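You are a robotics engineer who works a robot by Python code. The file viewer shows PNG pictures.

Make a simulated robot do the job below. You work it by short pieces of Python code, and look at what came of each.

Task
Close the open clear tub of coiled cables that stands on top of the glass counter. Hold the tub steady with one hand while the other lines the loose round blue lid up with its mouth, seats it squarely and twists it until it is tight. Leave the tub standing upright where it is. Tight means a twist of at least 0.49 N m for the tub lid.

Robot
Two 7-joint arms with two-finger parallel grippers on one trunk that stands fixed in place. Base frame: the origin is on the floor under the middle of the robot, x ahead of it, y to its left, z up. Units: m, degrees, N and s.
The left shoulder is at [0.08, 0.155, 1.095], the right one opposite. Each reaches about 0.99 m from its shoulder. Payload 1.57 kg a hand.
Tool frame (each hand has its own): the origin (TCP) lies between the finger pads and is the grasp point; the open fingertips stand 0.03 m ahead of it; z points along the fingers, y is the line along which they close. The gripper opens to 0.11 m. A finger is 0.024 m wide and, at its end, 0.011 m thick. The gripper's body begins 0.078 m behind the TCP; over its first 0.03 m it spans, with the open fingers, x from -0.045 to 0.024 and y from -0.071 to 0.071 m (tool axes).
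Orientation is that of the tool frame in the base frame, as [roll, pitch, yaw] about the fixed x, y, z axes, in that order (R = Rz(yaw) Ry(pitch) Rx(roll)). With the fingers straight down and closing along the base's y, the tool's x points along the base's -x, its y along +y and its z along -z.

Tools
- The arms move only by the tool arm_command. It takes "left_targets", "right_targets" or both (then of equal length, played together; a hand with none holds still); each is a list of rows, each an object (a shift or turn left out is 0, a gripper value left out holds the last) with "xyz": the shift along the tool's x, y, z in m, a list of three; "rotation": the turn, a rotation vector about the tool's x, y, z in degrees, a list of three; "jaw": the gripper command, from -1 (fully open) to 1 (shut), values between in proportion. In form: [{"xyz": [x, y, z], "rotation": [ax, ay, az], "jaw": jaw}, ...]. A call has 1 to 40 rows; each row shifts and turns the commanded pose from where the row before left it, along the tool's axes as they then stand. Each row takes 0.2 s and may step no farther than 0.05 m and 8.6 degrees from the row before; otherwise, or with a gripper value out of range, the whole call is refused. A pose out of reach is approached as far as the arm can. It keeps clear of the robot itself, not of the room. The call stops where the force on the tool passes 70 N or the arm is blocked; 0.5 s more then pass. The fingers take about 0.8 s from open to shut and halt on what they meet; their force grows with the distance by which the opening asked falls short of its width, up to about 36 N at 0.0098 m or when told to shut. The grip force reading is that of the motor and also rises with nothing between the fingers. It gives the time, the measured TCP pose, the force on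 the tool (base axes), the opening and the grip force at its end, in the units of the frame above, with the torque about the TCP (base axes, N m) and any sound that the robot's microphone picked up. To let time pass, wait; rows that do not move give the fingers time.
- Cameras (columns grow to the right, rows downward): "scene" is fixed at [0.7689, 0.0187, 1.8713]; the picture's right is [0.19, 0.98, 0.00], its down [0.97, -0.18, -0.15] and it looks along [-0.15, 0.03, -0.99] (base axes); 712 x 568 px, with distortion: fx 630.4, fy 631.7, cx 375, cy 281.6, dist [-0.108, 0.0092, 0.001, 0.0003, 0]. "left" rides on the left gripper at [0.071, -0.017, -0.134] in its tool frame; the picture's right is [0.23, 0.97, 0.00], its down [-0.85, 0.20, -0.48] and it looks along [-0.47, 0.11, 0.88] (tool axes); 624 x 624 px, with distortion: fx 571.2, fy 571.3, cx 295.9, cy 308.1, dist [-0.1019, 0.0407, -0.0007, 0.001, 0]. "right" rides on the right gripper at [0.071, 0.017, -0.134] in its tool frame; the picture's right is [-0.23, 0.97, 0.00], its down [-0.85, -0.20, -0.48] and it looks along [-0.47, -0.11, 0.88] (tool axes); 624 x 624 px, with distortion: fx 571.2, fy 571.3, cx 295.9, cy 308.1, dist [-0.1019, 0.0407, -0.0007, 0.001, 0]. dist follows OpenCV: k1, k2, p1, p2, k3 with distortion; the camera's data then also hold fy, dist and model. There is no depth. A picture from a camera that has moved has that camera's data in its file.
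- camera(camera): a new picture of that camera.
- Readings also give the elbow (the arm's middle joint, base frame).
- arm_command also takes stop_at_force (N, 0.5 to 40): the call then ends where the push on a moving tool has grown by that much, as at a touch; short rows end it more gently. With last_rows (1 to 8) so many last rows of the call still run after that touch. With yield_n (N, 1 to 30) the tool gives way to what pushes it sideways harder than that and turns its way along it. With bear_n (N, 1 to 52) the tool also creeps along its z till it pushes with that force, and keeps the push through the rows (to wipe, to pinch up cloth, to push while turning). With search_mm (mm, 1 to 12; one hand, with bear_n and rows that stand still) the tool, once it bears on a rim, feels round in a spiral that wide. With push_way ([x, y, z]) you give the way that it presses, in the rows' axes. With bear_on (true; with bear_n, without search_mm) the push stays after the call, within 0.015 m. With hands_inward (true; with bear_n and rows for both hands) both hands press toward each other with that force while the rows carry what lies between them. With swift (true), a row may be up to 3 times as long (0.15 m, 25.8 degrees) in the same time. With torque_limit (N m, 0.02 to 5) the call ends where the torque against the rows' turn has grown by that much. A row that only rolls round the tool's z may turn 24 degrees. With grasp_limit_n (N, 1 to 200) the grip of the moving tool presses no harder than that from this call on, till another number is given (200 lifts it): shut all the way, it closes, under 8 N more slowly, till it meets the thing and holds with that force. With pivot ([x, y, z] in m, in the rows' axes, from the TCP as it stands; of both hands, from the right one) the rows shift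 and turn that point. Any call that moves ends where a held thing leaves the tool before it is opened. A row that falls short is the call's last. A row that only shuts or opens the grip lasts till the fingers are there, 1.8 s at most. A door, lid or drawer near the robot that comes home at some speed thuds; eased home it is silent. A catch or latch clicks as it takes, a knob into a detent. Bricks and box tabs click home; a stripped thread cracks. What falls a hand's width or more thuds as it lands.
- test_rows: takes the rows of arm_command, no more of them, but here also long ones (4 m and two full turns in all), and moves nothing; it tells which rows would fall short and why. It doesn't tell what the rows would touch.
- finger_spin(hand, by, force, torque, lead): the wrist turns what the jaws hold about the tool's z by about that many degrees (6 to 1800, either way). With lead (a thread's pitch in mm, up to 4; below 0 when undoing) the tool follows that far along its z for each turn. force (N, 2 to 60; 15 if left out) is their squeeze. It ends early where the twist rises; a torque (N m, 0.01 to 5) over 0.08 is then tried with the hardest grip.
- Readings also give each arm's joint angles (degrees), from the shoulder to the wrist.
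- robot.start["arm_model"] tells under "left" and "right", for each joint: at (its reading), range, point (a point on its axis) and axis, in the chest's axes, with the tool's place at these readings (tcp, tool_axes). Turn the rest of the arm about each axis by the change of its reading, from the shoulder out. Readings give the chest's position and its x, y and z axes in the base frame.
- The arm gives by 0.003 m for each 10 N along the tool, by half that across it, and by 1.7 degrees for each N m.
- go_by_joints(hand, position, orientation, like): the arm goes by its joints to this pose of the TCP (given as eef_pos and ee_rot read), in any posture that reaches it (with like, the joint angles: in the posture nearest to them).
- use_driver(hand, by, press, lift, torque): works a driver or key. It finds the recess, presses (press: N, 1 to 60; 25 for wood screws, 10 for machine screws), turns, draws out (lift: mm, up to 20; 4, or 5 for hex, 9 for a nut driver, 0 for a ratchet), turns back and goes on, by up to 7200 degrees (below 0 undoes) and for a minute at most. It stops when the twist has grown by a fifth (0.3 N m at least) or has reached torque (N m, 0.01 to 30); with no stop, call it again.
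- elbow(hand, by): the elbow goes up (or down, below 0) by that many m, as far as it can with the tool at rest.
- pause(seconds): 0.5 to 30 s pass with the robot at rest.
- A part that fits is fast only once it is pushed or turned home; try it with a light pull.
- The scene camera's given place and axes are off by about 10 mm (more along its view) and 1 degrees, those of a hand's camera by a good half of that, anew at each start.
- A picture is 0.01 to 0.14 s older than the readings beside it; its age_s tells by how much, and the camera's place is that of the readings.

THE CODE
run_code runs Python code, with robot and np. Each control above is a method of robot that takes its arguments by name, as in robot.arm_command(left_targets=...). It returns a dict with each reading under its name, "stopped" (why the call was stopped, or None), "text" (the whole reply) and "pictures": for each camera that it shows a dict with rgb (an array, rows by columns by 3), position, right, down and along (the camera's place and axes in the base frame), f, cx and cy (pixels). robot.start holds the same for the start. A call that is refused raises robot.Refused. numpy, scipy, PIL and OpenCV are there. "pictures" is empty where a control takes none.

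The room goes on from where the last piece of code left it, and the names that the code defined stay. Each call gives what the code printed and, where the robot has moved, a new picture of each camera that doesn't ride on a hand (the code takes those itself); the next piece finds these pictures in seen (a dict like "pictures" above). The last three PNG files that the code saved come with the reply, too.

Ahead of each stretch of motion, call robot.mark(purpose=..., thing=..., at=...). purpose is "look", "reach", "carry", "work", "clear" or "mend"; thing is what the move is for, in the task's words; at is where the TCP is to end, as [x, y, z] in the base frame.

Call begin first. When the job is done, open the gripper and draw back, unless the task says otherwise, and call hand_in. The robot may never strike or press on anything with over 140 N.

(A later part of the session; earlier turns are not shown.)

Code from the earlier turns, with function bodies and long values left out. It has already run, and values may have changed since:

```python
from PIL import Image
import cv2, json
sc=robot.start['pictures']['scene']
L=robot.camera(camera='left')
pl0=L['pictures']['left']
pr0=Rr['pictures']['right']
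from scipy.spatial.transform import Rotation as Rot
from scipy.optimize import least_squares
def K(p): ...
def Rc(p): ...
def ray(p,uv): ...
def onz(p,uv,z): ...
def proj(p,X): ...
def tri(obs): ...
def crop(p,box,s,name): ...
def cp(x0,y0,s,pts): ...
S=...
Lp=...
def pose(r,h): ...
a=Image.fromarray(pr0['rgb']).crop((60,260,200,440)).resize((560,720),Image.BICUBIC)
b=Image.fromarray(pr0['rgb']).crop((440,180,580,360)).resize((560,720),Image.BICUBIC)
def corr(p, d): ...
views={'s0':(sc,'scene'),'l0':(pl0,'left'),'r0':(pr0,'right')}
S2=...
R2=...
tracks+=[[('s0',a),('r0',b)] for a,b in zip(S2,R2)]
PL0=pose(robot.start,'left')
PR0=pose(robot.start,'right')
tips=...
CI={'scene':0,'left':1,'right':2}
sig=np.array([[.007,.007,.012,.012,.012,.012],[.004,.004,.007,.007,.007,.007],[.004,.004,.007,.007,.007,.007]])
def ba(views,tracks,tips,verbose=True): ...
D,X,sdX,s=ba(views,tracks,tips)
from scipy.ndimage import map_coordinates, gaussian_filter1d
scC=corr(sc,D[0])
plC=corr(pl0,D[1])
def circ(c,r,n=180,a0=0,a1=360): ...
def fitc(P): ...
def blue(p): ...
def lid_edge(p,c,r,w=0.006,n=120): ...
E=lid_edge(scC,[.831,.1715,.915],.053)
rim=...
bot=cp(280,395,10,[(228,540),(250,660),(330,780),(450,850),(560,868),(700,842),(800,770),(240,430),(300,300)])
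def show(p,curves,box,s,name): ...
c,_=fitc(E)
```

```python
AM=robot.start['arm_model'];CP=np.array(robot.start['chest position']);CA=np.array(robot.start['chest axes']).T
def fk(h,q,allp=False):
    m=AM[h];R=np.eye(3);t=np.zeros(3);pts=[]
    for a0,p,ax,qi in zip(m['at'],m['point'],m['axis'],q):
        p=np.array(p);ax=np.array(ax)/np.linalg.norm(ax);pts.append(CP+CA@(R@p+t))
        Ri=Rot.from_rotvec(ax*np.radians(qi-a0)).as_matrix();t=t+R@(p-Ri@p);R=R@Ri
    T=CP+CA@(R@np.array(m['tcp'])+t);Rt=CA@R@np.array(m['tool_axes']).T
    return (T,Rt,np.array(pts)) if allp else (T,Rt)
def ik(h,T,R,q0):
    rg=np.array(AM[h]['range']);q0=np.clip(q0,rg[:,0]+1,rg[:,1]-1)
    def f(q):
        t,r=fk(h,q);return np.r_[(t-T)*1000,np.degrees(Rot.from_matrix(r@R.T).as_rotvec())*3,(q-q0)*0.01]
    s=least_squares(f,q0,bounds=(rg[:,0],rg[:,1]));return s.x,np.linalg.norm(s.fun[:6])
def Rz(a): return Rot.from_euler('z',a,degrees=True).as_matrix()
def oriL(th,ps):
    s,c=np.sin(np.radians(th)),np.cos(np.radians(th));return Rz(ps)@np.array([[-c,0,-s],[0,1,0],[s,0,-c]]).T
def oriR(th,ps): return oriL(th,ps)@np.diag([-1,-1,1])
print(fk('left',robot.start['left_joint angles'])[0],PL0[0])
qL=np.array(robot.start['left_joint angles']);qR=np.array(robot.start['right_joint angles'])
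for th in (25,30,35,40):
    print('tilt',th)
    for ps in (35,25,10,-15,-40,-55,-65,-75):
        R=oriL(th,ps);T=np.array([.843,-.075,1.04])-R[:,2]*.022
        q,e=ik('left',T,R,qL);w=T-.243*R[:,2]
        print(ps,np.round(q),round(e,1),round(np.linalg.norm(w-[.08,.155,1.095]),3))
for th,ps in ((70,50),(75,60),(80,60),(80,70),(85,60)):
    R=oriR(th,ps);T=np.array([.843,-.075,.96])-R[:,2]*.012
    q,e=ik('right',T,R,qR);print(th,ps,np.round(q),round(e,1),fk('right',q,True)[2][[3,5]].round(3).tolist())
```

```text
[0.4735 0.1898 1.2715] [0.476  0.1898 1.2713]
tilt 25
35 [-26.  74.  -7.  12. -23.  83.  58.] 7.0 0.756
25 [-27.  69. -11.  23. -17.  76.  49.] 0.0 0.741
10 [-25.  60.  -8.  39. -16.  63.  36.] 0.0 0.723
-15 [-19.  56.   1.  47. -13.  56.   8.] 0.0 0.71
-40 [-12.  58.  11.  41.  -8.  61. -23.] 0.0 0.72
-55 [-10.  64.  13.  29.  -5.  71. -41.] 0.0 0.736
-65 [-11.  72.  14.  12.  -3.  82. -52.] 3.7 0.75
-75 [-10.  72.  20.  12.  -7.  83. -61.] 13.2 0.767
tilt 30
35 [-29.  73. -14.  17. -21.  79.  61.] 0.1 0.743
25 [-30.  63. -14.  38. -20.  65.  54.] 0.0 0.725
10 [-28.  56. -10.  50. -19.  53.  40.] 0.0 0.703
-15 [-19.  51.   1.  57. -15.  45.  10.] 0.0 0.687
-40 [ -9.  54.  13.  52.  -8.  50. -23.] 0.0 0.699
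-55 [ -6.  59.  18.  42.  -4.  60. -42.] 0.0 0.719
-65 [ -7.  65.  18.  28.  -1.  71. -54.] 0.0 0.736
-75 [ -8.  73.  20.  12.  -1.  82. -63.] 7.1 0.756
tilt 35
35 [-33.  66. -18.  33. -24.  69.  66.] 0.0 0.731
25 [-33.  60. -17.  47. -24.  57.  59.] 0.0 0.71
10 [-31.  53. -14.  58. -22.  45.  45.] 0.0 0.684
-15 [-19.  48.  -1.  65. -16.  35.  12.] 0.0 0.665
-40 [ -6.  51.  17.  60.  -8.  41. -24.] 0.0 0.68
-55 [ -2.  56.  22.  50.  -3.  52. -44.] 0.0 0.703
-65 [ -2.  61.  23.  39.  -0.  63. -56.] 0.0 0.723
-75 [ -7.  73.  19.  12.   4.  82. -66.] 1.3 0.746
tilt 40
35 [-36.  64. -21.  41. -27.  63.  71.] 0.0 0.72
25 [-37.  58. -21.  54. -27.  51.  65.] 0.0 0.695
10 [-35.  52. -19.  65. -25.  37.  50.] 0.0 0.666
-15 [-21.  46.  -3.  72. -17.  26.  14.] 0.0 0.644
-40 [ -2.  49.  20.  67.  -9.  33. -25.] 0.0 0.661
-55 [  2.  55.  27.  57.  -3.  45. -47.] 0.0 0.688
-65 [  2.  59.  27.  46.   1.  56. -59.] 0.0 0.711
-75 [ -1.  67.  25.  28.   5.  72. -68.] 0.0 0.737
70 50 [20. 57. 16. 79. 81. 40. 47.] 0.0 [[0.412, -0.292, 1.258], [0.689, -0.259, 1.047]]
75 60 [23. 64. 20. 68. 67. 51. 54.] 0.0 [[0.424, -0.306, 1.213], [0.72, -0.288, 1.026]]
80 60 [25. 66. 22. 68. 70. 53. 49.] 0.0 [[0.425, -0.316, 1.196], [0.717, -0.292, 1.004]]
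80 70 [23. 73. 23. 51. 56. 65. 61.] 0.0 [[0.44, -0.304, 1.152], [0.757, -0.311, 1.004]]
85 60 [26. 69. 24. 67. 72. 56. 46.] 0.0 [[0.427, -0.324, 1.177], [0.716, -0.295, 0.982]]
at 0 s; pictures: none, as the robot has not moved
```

```python
def ease(n,a=0.25):
    t=(np.arange(n)+.5)/n;v=np.minimum(1,np.minimum(t,1-t)/a) if a>0 else np.ones(n);return np.cumsum(v)/v.sum()
def line(P0,P1,n=None,v=0.035,w=7.5,a=0.25):
    rv=Rot.from_matrix(P0[1].T@P1[1]).as_rotvec()
    if n is None: n=max(2,int(np.ceil(max(np.linalg.norm(P1[0]-P0[0])/v,np.degrees(np.linalg.norm(rv))/w)/(1-a))))
    return [(P0[0]+s*(P1[0]-P0[0]),P0[1]@Rot.from_rotvec(s*rv).as_matrix()) for s in ease(n,a)]
def rows(P0,Ps,jaw=None):
    out=[];t,R=P0
    for i,(t2,R2) in enumerate(Ps):
        d={'xyz':(R.T@(t2-t)).tolist(),'rotation':np.degrees(Rot.from_matrix(R.T@R2).as_rotvec()).tolist()}
        if jaw is not None: d['jaw']=float(jaw if np.isscalar(jaw) else jaw[i])
        out.append(d);t,R=t2,R2
    return out
def rep(r):
    global last;last=r;print(r['text'])
def snap(h,name):
    p=robot.camera(camera=h)['pictures'][h];views[name]=(p,h);Image.fromarray(p['rgb']).save(name+'.png');return p
lidc=np.array([.831,.1715,.905]);tubc=np.array([.843,-.075])
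RL=oriL(35,10);PL1=(lidc-RL[:,2]*.13,RL)
RR=oriR(78,60);PR1=(np.r_[tubc-.16*np.array([.5,.866]),1.06],RR)
lr=rows(PL0,line(PL0,PL1,23));rr=rows(PR0,line(PR0,PR1,23))
print(max(np.linalg.norm(r['rotation']) for r in rr))
t=robot.test_rows(left_targets=lr,right_targets=rr);print(t['text'])
```

```text
7.774828205603179
every row is in reach
at 0 s; pictures: scene
```

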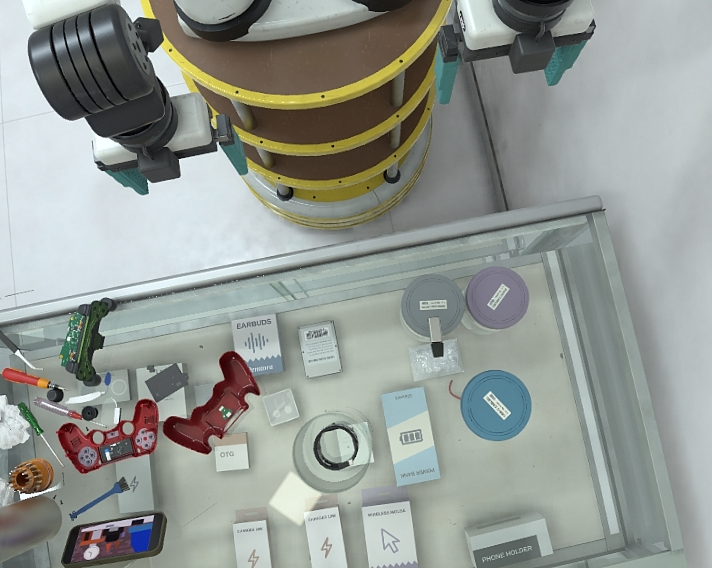

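```python
robot.mark(purpose='reach',thing='blue lid (left hand) and clear tub (right hand)',at=PL1[0].tolist())
r=robot.arm_command(left_targets=lr,right_targets=rr);rep(r)
print(r['pictures'].keys())
st1=r
pl1=snap('left','l1');pr1=snap('right','r1')
```

```text
time_s: 5.8
left_eef_pos: [0.7586, 0.1588, 1.0108]
left_ee_rot: [-179.8, 34.7, -170.2]
left_ft_force: [0.6, -0.2, -0.5]
left_ft_torque: [-0.02, 0.0, -0.03]
left_gripper_width: 0.1099
left_grasp_force: 0.1
left_joint angles: [-13.7, 33.7, -13.6, 97.0, -27.5, 17.8, 35.5]
left_elbow: [0.3252, 0.1557, 1.4039]
right_eef_pos: [0.7629, -0.2132, 1.0602]
right_ee_rot: [179.7, -77.9, 60.4]
right_ft_force: [-0.6, 0.1, 0.6]
right_ft_torque: [0.03, 0.0, -0.05]
right_gripper_width: 0.1098
right_grasp_force: 0.1
right_joint angles: [24.2, 47.4, -1.0, 79.3, 77.8, 73.8, 51.2]
right_elbow: [0.3665, -0.3183, 1.3085]
left joints allow a turn about the tool's z of: [240.0, -210.0]
right joints allow a turn about the tool's z of: [120.0, -300.0]
chest position: [0.0837, 0.0002, 1.0953]
chest axes: [[1.0, 0.0, -0.0038], [0.0, 1.0, 0.0007], [0.0038, -0.0007, 1.0]]
dict_keys([])
at 6 s; pictures: scene, l1.png, r1.png
```

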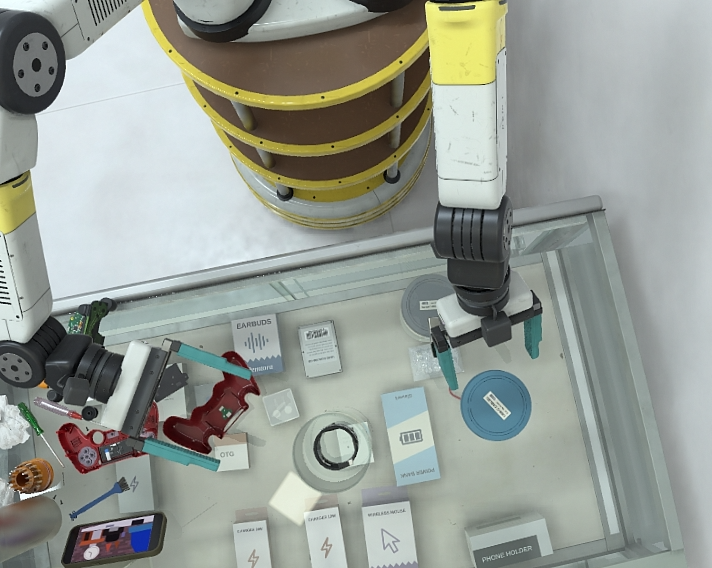

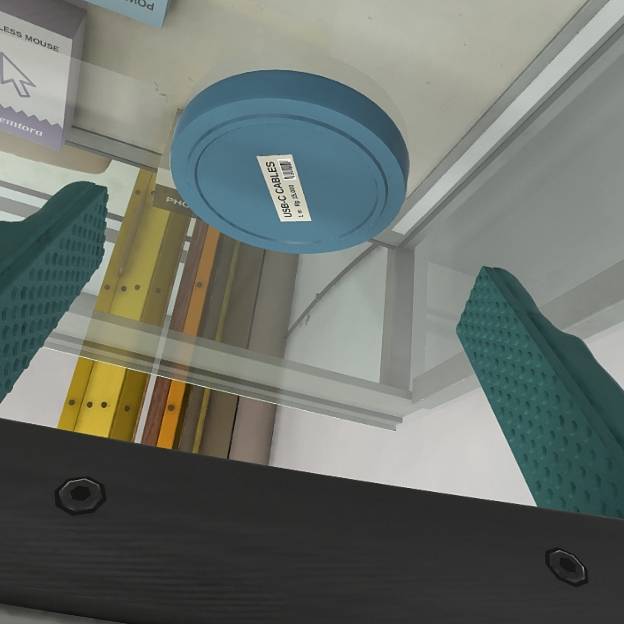

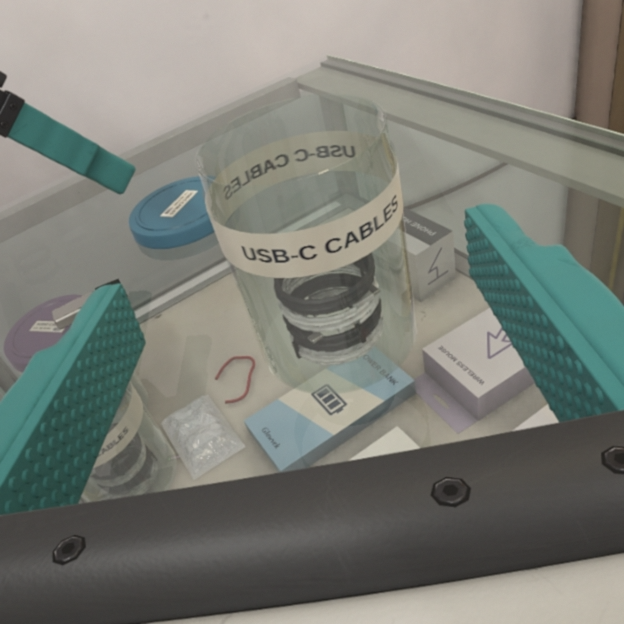

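```python
sc1=seen['scene'];views['s1']=(sc1,'scene')
crop(pl1,(160,55,420,265),4,'l.png')
im=pr1['rgb'][70:410,170:440].astype(float)
im=np.clip((im-135)*2.6+128,0,255).astype(np.uint8)
Image.fromarray(im).resize((1080,1360),Image.BICUBIC).save('r.png')
crop(pr1,(100,140,320,490),4,'b.png')
```

```text
at 6 s; pictures: l.png, r.png, b.png
```

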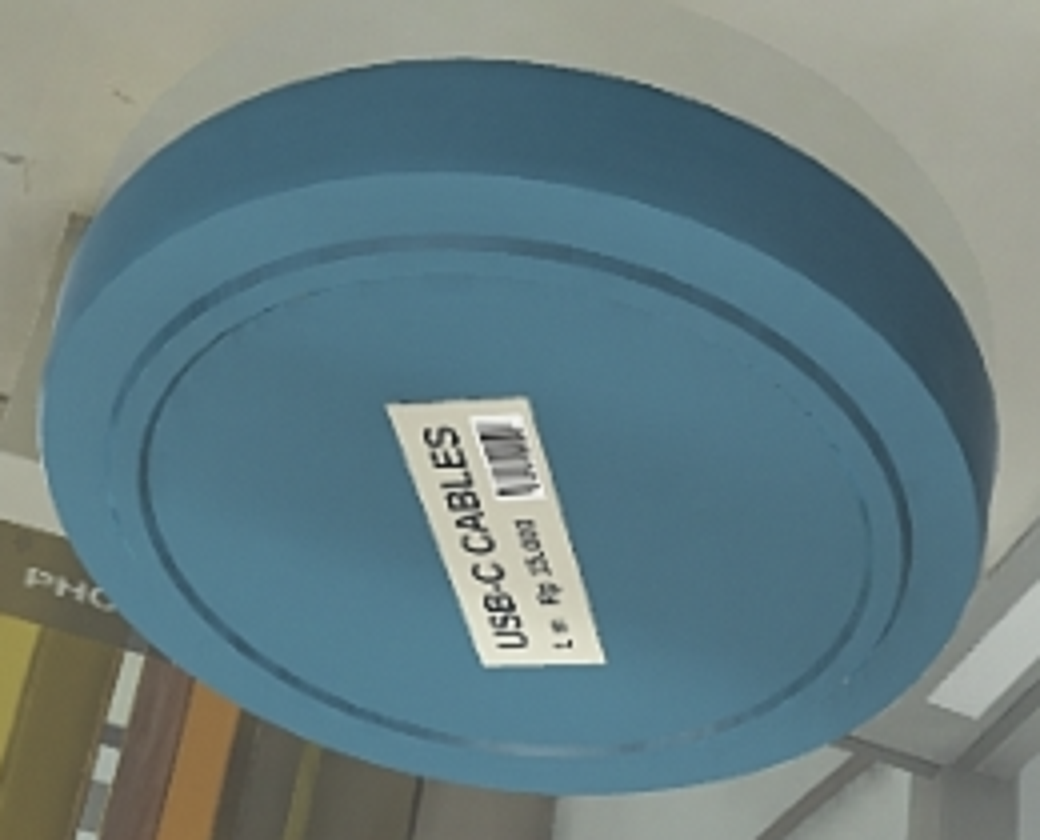

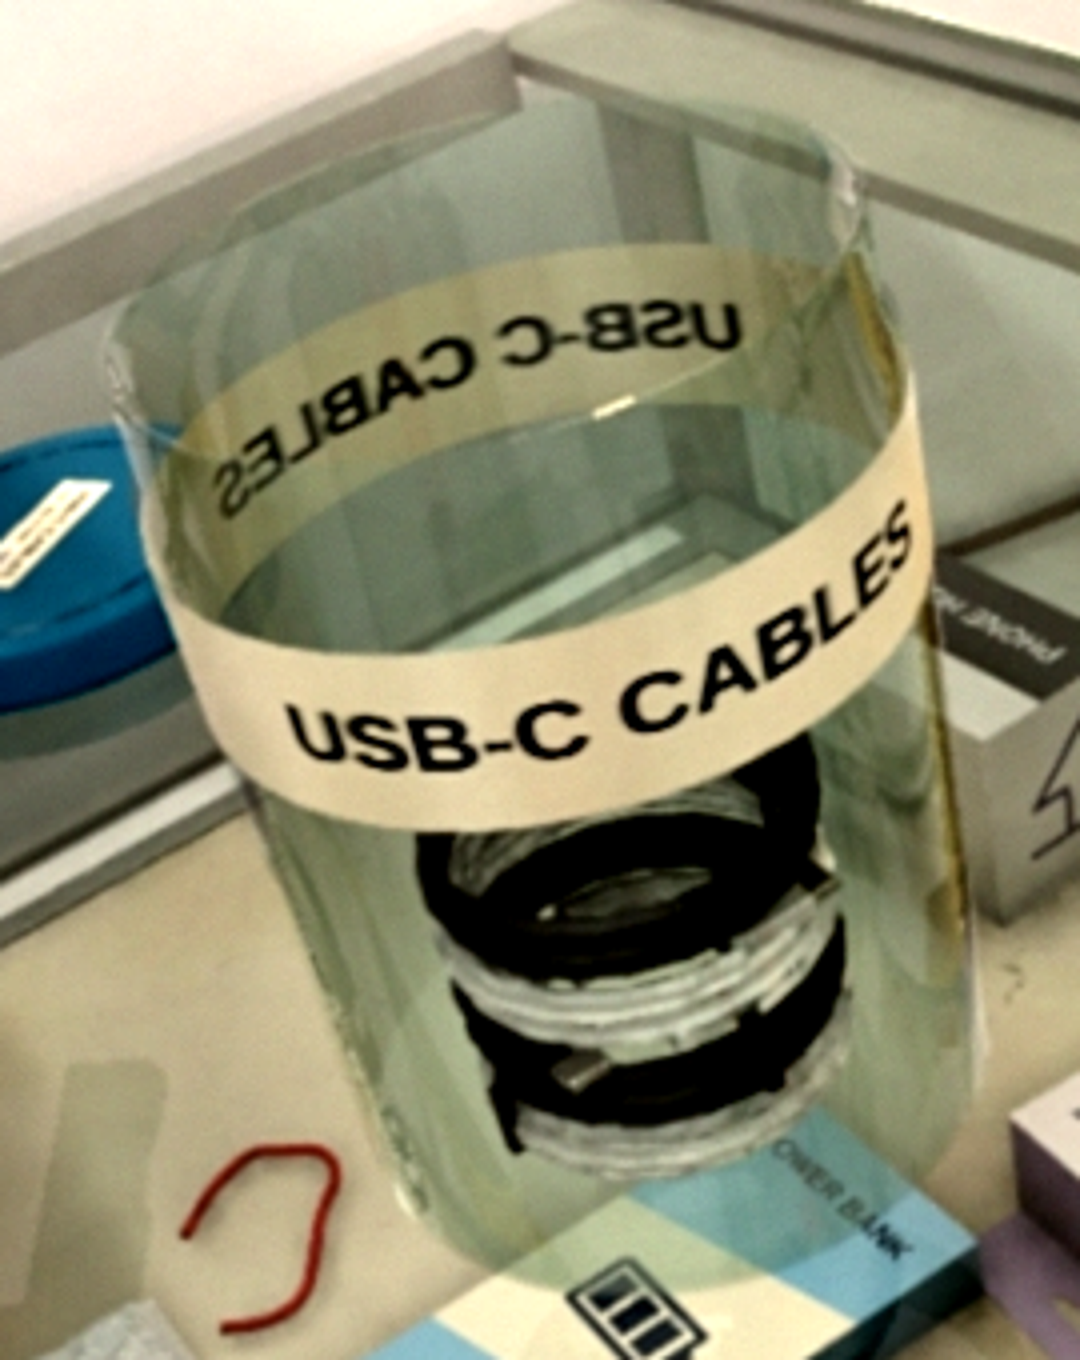

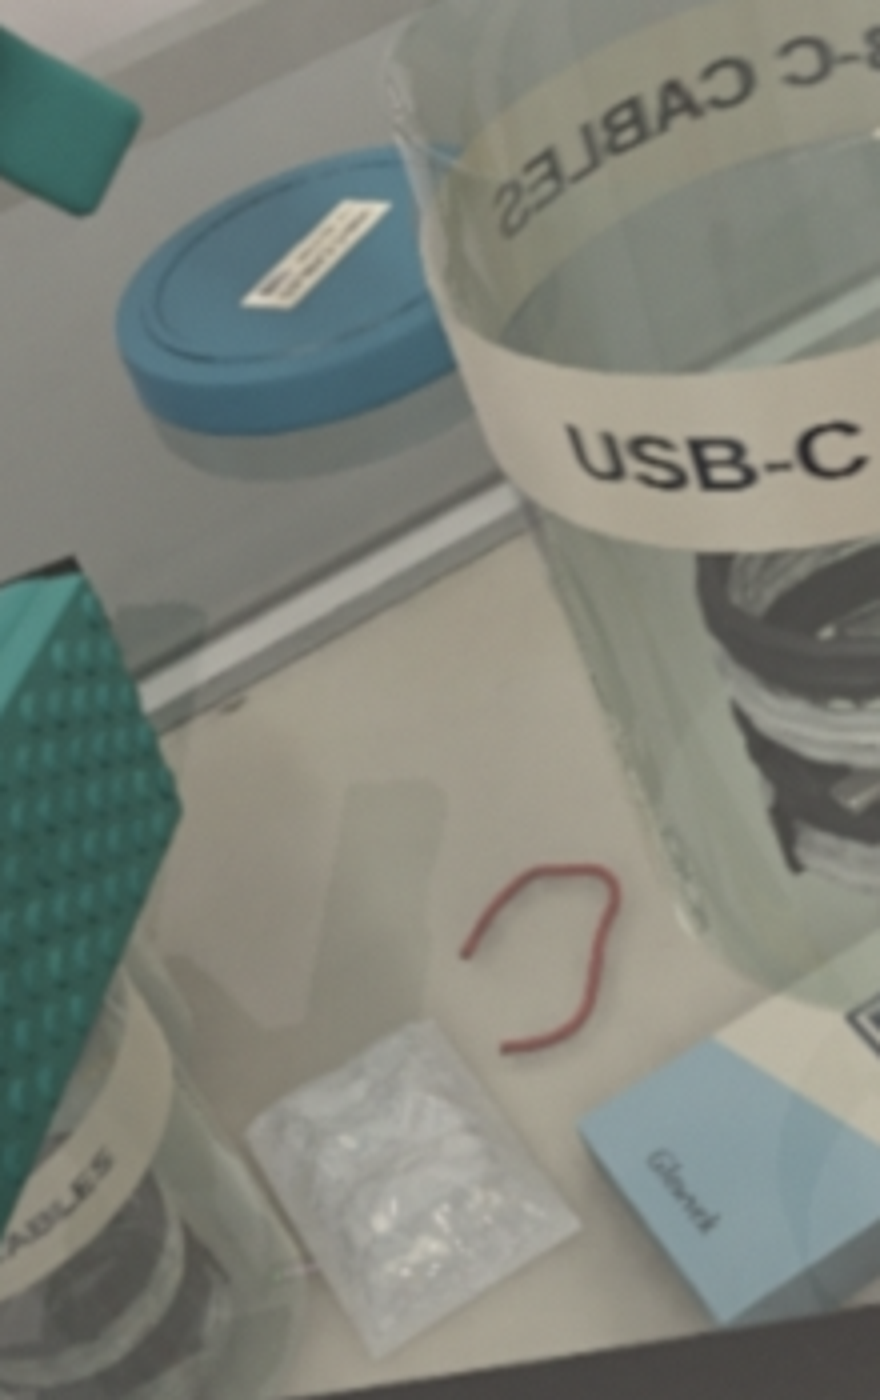

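```python
for i,(a,b) in enumerate(zip(cp(160,55,4,[(385,404),(528,397),(607,663),(483,667)]),cp(100,140,4,[(289,309),(240,305),(344,199),(391,203)]))):
    tracks[i]=tracks[i][:2]+[('l1',a),('r1',b)]
tracks[14]=tracks[14][:2]+[('r1',cp(100,140,4,(503,1049)))]
tracks=tracks[:29]+[
[('l0',cp(130,170,4,(432,520))),('r1',cp(100,140,4,(465,957)))],
[('s0',cp(390,255,6,(203,791))),('r1',cp(100,140,4,(579,1128)))],
[('s0',cp(260,330,4,(485,259))),('r1',cp(100,140,4,(722,1324)))],
[('s0',cp(260,330,4,(549,627))),('r1',cp(170,70,4,(978,1240)))],
[('s0',cp(260,330,4,(721,593))),('l0',cp(130,170,4,(98,863))),('l1',np.array([161.,28]))],
[('s0',cp(390,255,6,(146,757))),('r1',cp(100,140,4,(580,1223)))],
[('s0',cp(390,255,6,(446,699))),('r1',cp(100,140,4,(428,1018))),('l0',cp(130,170,4,(402,464)))]]
D,X,sdX,s=ba(views,tracks,tips)
print(np.c_[X,sdX][[0,1,2,3,15,16,17,26,27,28,29,30,31,32,33]])
PL1m=pose(st1,'left');PR1m=pose(st1,'right')
def V(n): return corr(views[n][0],D[CI[views[n][1]]])
def fingers(P,w=.055):
    t,R=P;out=[]
    for sy in (-1,1):
        for sx in (-1,1): out+=[[sx*.012,sy*w,z] for z in np.linspace(-.04,.03,15)]
        out+=[[x,sy*w,.03] for x in np.linspace(-.012,.012,7)]
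    return t+np.array(out)@R.T
show(V('s1'),[fingers(PL1m)],(420,300,560,410),7,'a.png')
show(V('s1'),[fingers(PR1m)],(130,330,280,485),7,'b.png')
show(V('r1'),[fingers(PL1m)],(0,70,160,210),6,'r.png')
```

```text
cost 13.311012666349717 n 211 max 1.8297194251680222
[[-12.81  -1.32  -2.65   0.45  -0.53   0.29]
 [  2.76  -0.01   8.63   0.07  -0.2    0.43]
 [  1.12  -5.91  -5.26  -0.29  -0.16   0.01]] [-0.3991  0.4112 -0.3064]
[[3.26 2.69 1.78 0.16 0.22 0.13]
 [0.47 0.72 1.53 0.12 0.12 0.16]
 [0.57 0.82 1.72 0.14 0.12 0.15]]
[[ 0.8162  0.1515  0.9141  0.001   0.0006  0.001 ]
 [ 0.8083  0.1646  0.914   0.001   0.0006  0.001 ]
 [ 0.8469  0.1887  0.914   0.0012  0.0007  0.001 ]
 [ 0.8548  0.1757  0.9143  0.0011  0.0006  0.001 ]
 [ 0.6757 -0.302   0.9013  0.0013  0.0012  0.0028]
 [ 0.6956 -0.3544  0.9017  0.0014  0.0014  0.0029]
 [ 0.73   -0.3409  0.9031  0.0015  0.0013  0.0028]
 [ 0.7486 -0.1764  0.9251  0.0013  0.0008  0.0025]
 [ 0.7574 -0.2413  0.9092  0.0014  0.001   0.0027]
 [ 0.7678 -0.2309  0.9105  0.0014  0.0009  0.0027]
 [ 0.7923  0.1777  0.6806  0.0014  0.0016  0.0025]
 [ 0.7864  0.0813  0.6973  0.0013  0.0018  0.0029]
 [ 0.785   0.0015  0.6999  0.0012  0.0016  0.0031]
 [ 0.9524 -0.0014  0.7021  0.0017  0.0015  0.0031]
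 [ 0.9534  0.0782  0.7     0.002   0.0011  0.0029]]
at 6 s; pictures: a.png, b.png, r.png
```

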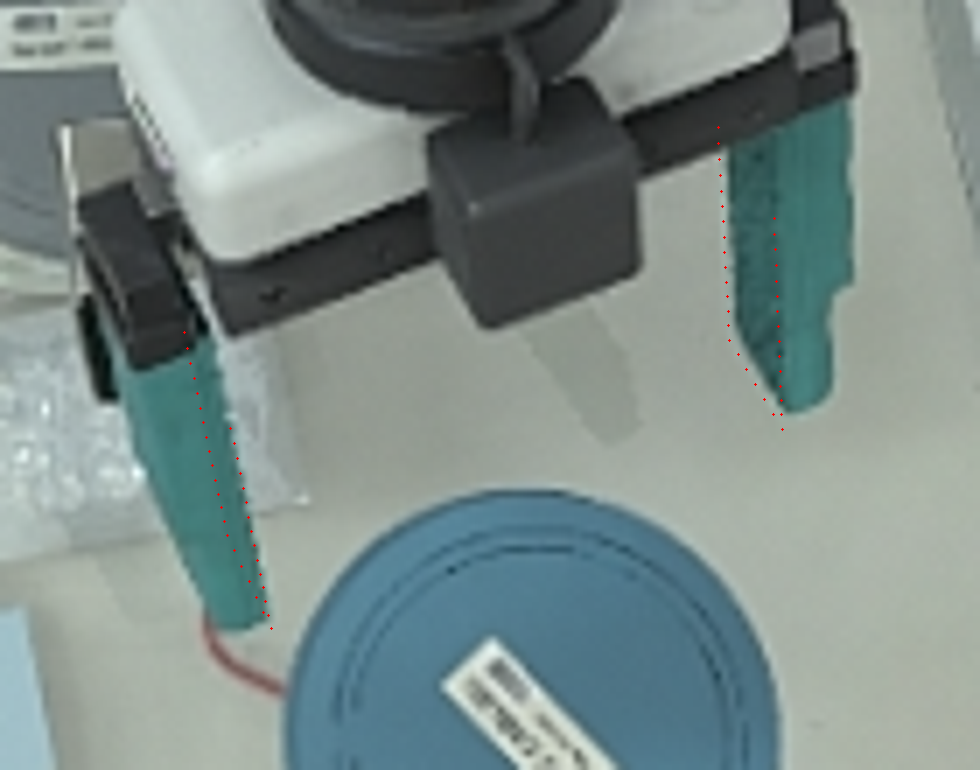

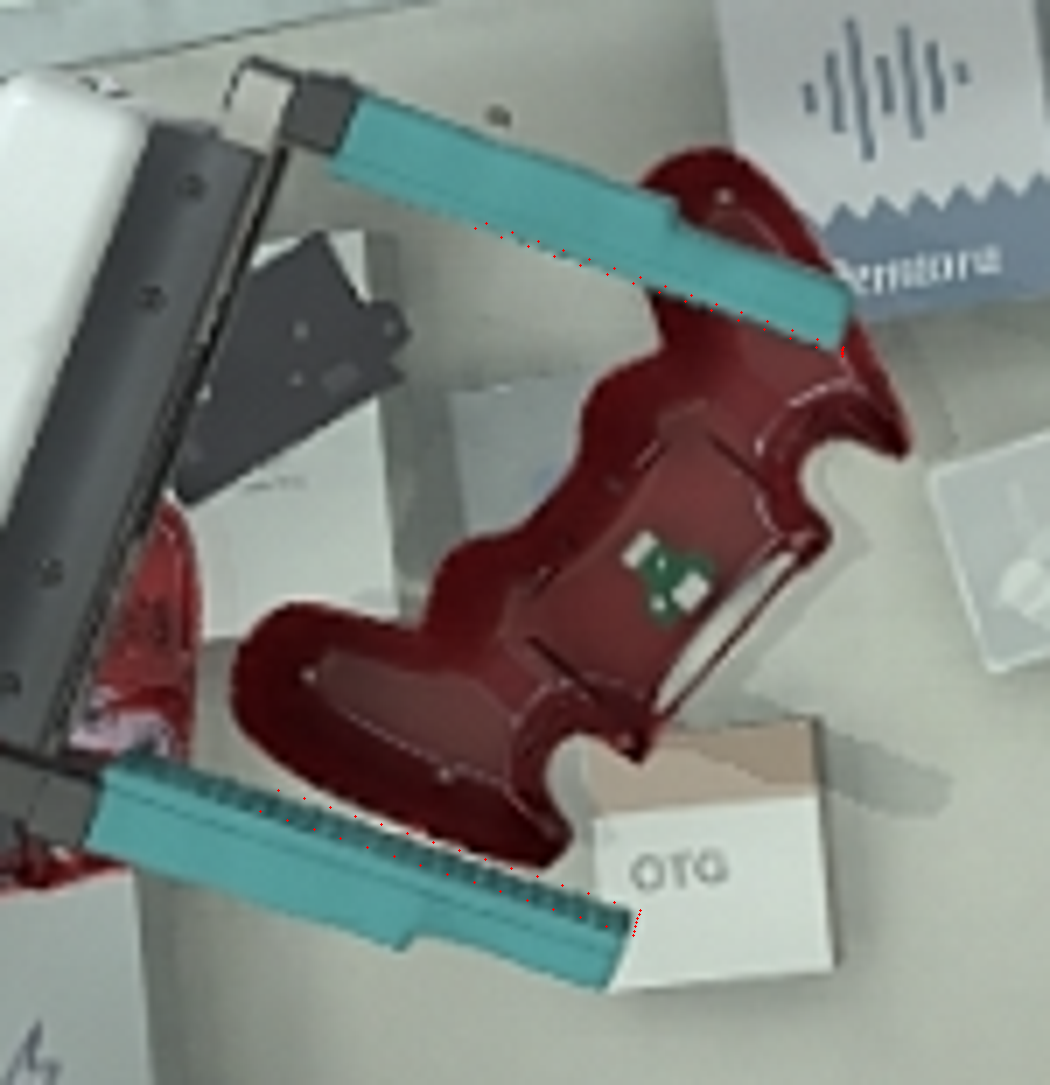

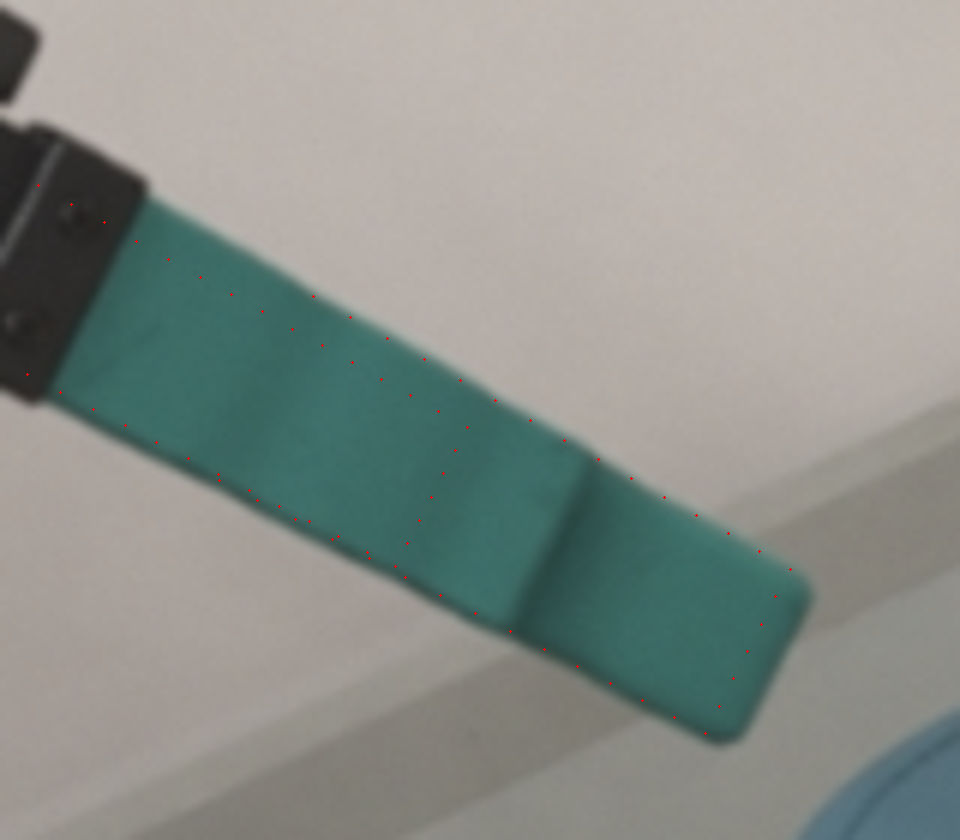

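```python
tips=tips[:12]+[('s1',PL1m,-1,-1,cp(420,300,7,(266,622))),('s1',PL1m,-1,1,cp(420,300,7,(785,412))),('s1',PL1m,1,1,cp(420,300,7,(736,325))),
('s1',PR1m,1,-1,cp(130,330,6,(836,350))),('s1',PR1m,1,1,cp(130,330,6,(628,937))),('s1',PR1m,-1,1,cp(130,330,6,(634,912)))]
D,X,sdX,s=ba(views,tracks,tips);print(np.round(s.fun[-36:]*1.5,1))
print(X[:4].mean(0))
def cdist(p,uv,c,r):
    Q=proj(p,circ(c,r,720));d=np.linalg.norm(uv[:,None]-Q[None],axis=2);i=d.argmin(1)
    T=Q[(i+1)%720]-Q[i-1];T/=np.linalg.norm(T,axis=1,keepdims=True);e=uv-Q[i];return T[:,0]*e[:,1]-T[:,1]*e[:,0]
ltop=cp(160,55,4,[(43,420),(60,345),(150,250),(300,188),(450,171),(600,190),(750,250),(880,350),(960,460),(980,550),(940,652),(850,727),(700,783),(560,795),(420,777),(300,738),(195,680),(100,590),(60,515)])
lbot=cp(160,55,4,[(100,215),(200,125),(330,73),(470,58),(600,75),(750,130),(870,215),(960,320),(998,430)])
rtop=cp(100,140,4,[(116,325),(140,262),(220,197),(320,157),(390,146),(160,378),(240,386),(340,362),(420,325)])
rbot=cp(100,140,4,[(150,412),(230,436),(330,414),(420,378)])
def f(x): return np.r_[cdist(V('l1'),ltop,x[:3],x[3]),cdist(V('l1'),lbot,[x[0],x[1],x[4]],x[5]),cdist(V('r1'),rtop,x[:3],x[3]),cdist(V('r1'),rbot,[x[0],x[1],x[4]],x[5])]
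s=least_squares(f,[.831,.17,.914,.052,.9,.052],x_scale=.01,diff_step=1e-5);print('lid',s.x,np.std(s.fun));lidfit=s.x
# tub
btop=cp(170,70,4,[(170,600),(240,636),(330,654),(420,656),(520,643),(620,615),(720,572),(820,510),(885,445),(200,415),(300,345),(400,295),(500,262),(600,245),(700,245),(780,257)])
bbot=cp(170,70,4,[(240,765),(320,812),(420,830),(520,826),(620,806),(720,775),(820,718),(890,655),(240,600),(300,535),(400,472),(500,430),(700,403),(800,415)])
trim=cp(170,70,4,[(103,360),(125,300),(240,207),(350,155),(480,115),(600,96),(720,101),(810,125),(862,190),(615,412),(160,440)])
def f(x):
    c=x[:2];return np.r_[cdist(V('r1'),btop,[*c,x[2]],x[3]),cdist(V('r1'),bbot,[*c,x[4]],x[3]),.5*cdist(V('r1'),trim,[*c,x[5]],x[6]),cdist(V('s0'),rim,[*c,x[2]],x[3])*.7,cdist(V('s0'),bot,[*c,.9],x[7])*.7]
s=least_squares(f,[.843,-.075,1.01,.052,.99,1.04,.049,.05],x_scale=.01,diff_step=1e-5,loss='soft_l1');print('tub',s.x,np.round(s.fun,1));tf=s.x
cv_=[circ([*tf[:2],tf[2]],tf[3],90),circ([*tf[:2],tf[4]],tf[3],90),circ([*tf[:2],tf[5]],tf[6],90),circ([*tf[:2],.9],tf[3],90)]
show(V('r1'),cv_,(170,70,440,410),4,'r.png');show(V('s0'),cv_,(280,395,390,505),10,'b.png')
```

```text
cost 116.09473734965194 n 223 max 12.635282298653237
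[[-20.47  -4.2   -1.49   0.32  -0.05   0.73]
 [  2.35  -1.09   8.81  -0.01  -0.12   0.54]
 [  0.56  -7.55  -5.06  -0.53  -0.01   0.06]] [-0.377   0.9279  1.7856]
[[3.2  2.75 1.83 0.17 0.21 0.14]
 [0.46 0.87 1.62 0.12 0.11 0.16]
 [0.56 1.   1.8  0.15 0.12 0.15]]
[  1.    0.2  -0.5   0.8   0.7  -0.4   0.1  -1.2  -0.   -0.3  -0.2  -2.9  -1.1   0.8   2.3   0.4  -0.1   2.9   0.4   2.2   0.2   0.4   0.4   0.2
   1.3   1.6   0.8   2.    0.3   2.2 -16.3  -5.7 -11.2 -19.  -11.5 -18.3]
[0.8323 0.1702 0.9126]
lid [0.8315 0.1698 0.9125 0.0521 0.8995 0.0539] 0.859481606403765
tub [ 0.842  -0.0783  1.023   0.0512  0.9961  1.0468  0.0488  0.0538] [ 1.5  0.3  0.1  0.2  0.1 -0.4 -0.9 -0.6  0.4 -0.  -1.1 -0.3  0.4  0.5  0.   0.1 -0.1  0.  -0.2 -0.6 -0.9 -0.  -0.   0.5 -1.6 -1.4 -1.2 -0.1  0.4
  1.4 -0.   0.3 -0.1 -0.2 -0.   0.1 -0.1  0.2 -0.1  0.2 -0.2  0.2  0.5  1.9  1.7  1.3  1.   0.5  0.5  0.  -0.4 -0.4 -0.6 -0.5 -0.5 -0.3 -0.4  0.4
  0.9  0.7  0.4  0.2 -0.6 -0.8 -1.1]
at 6 s; pictures: r.png, b.png
```

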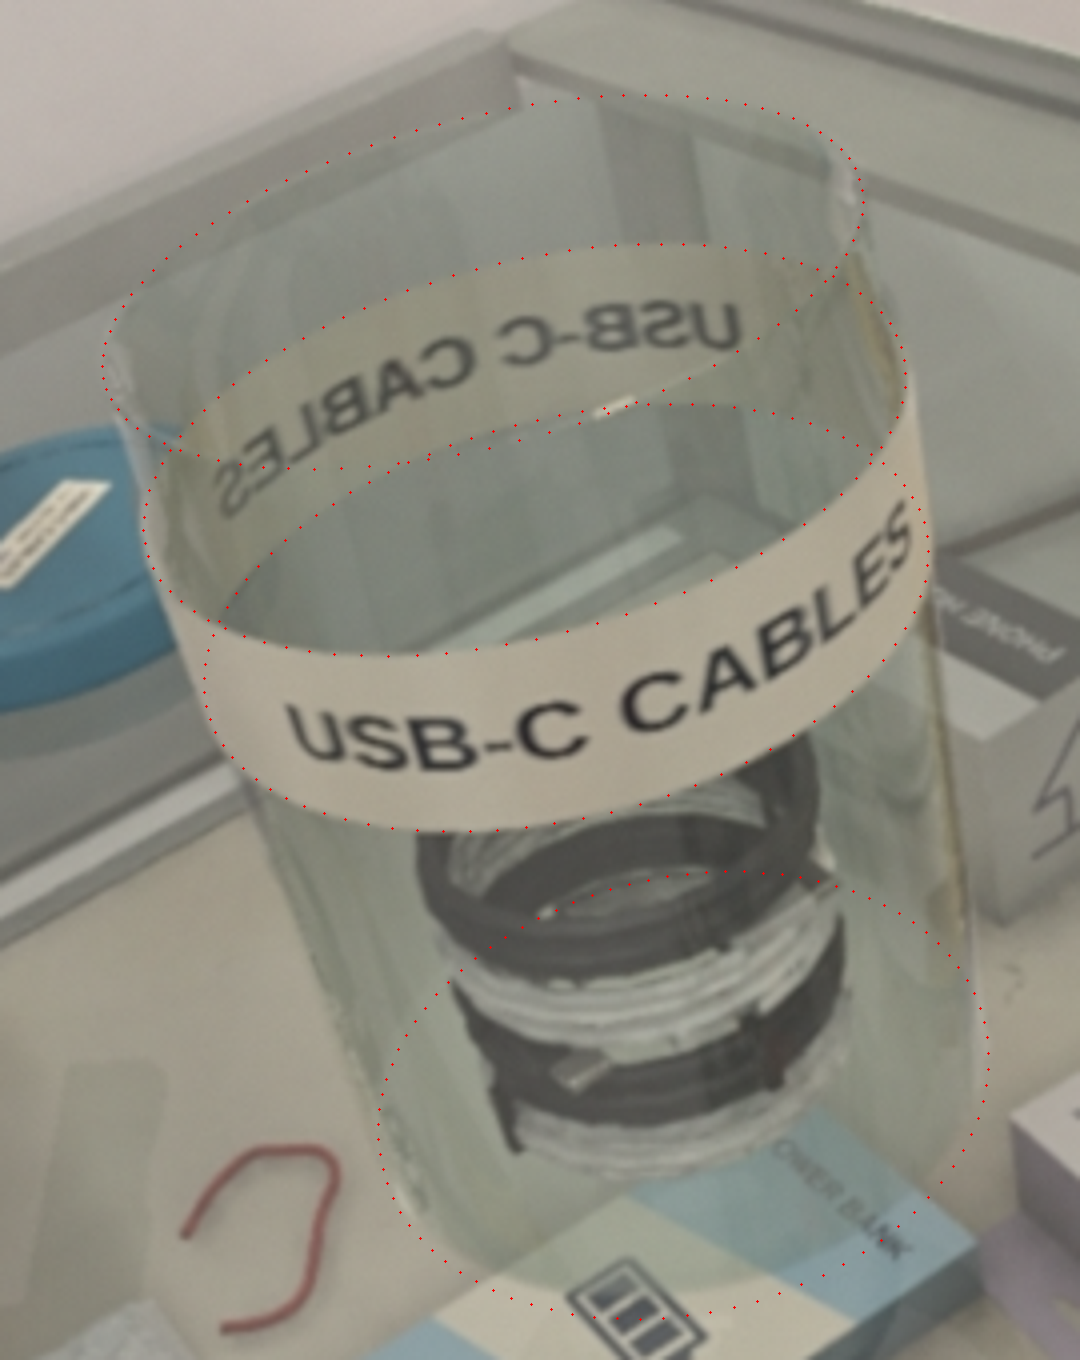

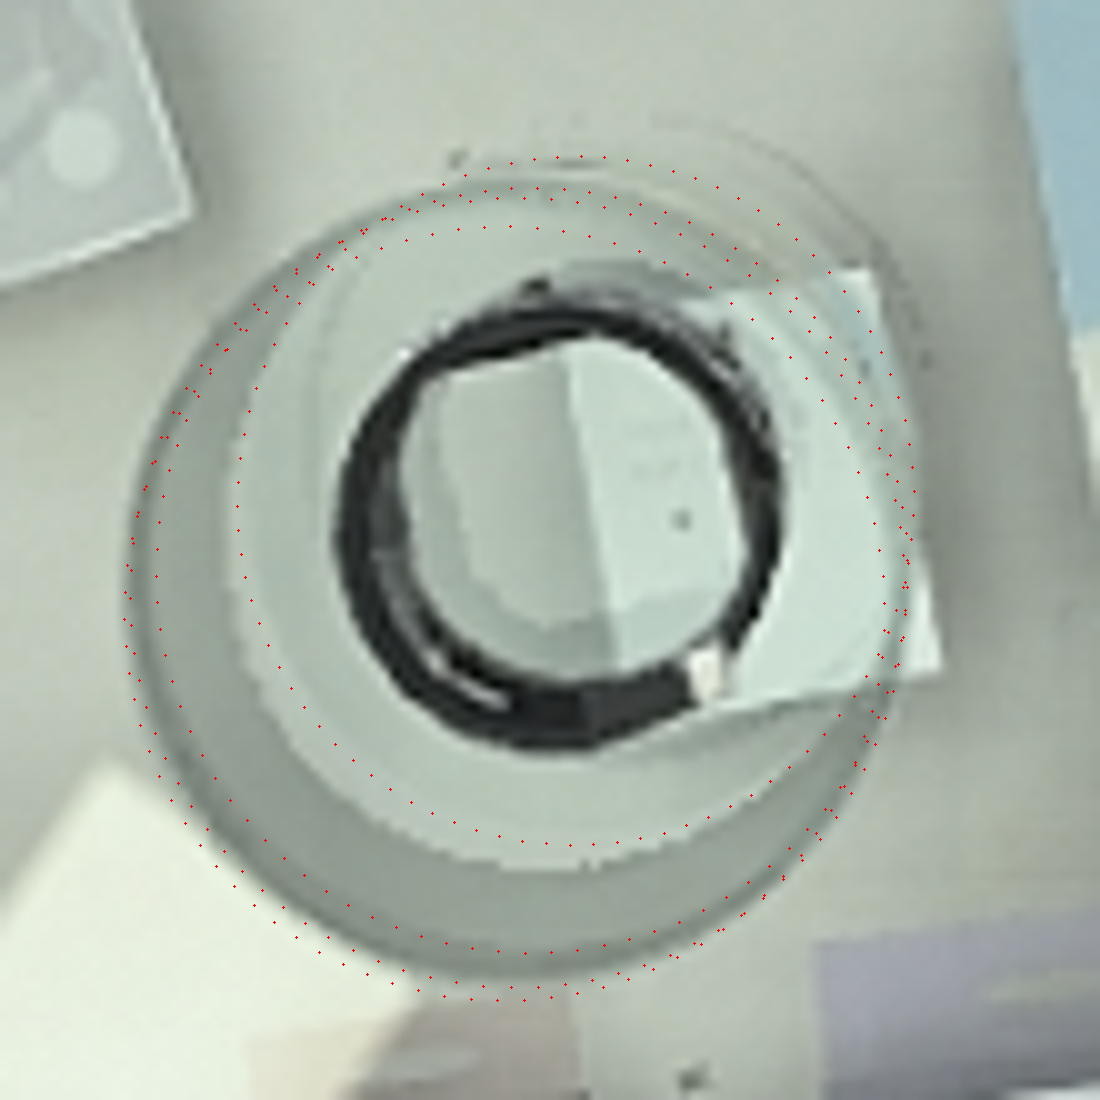

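```python
tips=tips[:15]+[('s1',PR1m,1,-1,cp(130,330,7,(836,350))),('s1',PR1m,1,1,cp(130,330,7,(628,937))),('s1',PR1m,-1,1,cp(130,330,7,(634,912)))]
D,X,sdX,s=ba(views,tracks,tips);print(np.round(s.fun[-36:]*1.5,1))
print(X[:4].mean(0))
def f(x): return np.r_[cdist(V('l1'),ltop,x[:3],x[3]),cdist(V('l1'),lbot,[x[0],x[1],x[4]],x[5]),cdist(V('r1'),rtop,x[:3],x[3]),cdist(V('r1'),rbot,[x[0],x[1],x[4]],x[5])]
s=least_squares(f,[.831,.17,.914,.052,.9,.052],x_scale=.01,diff_step=1e-5);print('lid',s.x,np.std(s.fun));lidfit=s.x
def f(x):
    c=x[:2];return np.r_[cdist(V('r1'),btop,[*c,x[2]],x[3]),cdist(V('r1'),bbot,[*c,x[4]],x[3]),.5*cdist(V('r1'),trim,[*c,x[5]],x[6]),cdist(V('s0'),rim[[0,1,2,7,8,9,10,11,12,13,14]],[*c,x[2]],x[3])*.7]
s=least_squares(f,[.843,-.075,1.01,.052,.99,1.04,.049],x_scale=.01,diff_step=1e-5,loss='soft_l1');print('tub',s.x,np.round(s.fun,1));tf=s.x
cv_=[circ([*tf[:2],tf[2]],tf[3],90),circ([*tf[:2],tf[4]],tf[3],90),circ([*tf[:2],tf[5]],tf[6],90),circ([*tf[:2],.9],tf[3],90)]
show(V('r1'),cv_,(170,70,440,410),4,'r.png');show(V('s0'),cv_,(280,395,390,505),10,'b.png')
x=lidfit;show(V('l1'),[circ(x[:3],x[3],90),circ([x[0],x[1],x[4]],x[5],90)],(160,55,420,265),4,'l.png')
```

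```text
cost 14.985667486454698 n 223 max 1.9578667249056192
[[-13.71  -0.49  -3.1    0.5   -0.46   0.33]
 [  2.59   0.28   8.09   0.08  -0.16   0.48]
 [  0.98  -5.62  -5.76  -0.27  -0.12   0.06]] [-0.3821  0.4574 -0.8201]
[[2.96 2.42 1.67 0.15 0.2  0.11]
 [0.45 0.7  1.44 0.11 0.11 0.16]
 [0.55 0.76 1.63 0.12 0.12 0.15]]
[ 0.5 -0.3 -1.   1.   0.5 -0.4 -0.3 -0.6 -0.2 -0.3 -0.2 -2.3 -1.3  0.6  2.3  0.9  0.1 -0.1 -0.4 -0.1  0.1 -1.3  0.  -0.8  0.3  0.3 -0.3  1.5 -0.7
  1.6  0.5  0.2  0.2 -0.2  0.3 -0.1]
[0.8319 0.1703 0.9139]
lid [0.8313 0.1699 0.9136 0.0522 0.9006 0.0539] 0.8066301710596756
tub [ 0.8428 -0.0763  1.0215  0.0521  0.9945  1.0457  0.0495] [ 1.4  0.4  0.2  0.4  0.4 -0.1 -0.7 -0.6  0.1  0.1 -0.8 -0.   0.6  0.7  0.1 -0.  -0.2  0.1 -0.1 -0.4 -0.8  0.1 -0.1  0.3 -1.6 -1.2 -1.   0.1  0.4
  1.2 -0.   0.3 -0.  -0.   0.1  0.2 -0.2  0.  -0.3  0.4 -0.1 -0.1 -0.1  0.9  0.1  0.  -0.1 -0.  -0.1 -0.  -0.2 -0.3]
at 6 s; pictures: r.png, b.png, l.png
```

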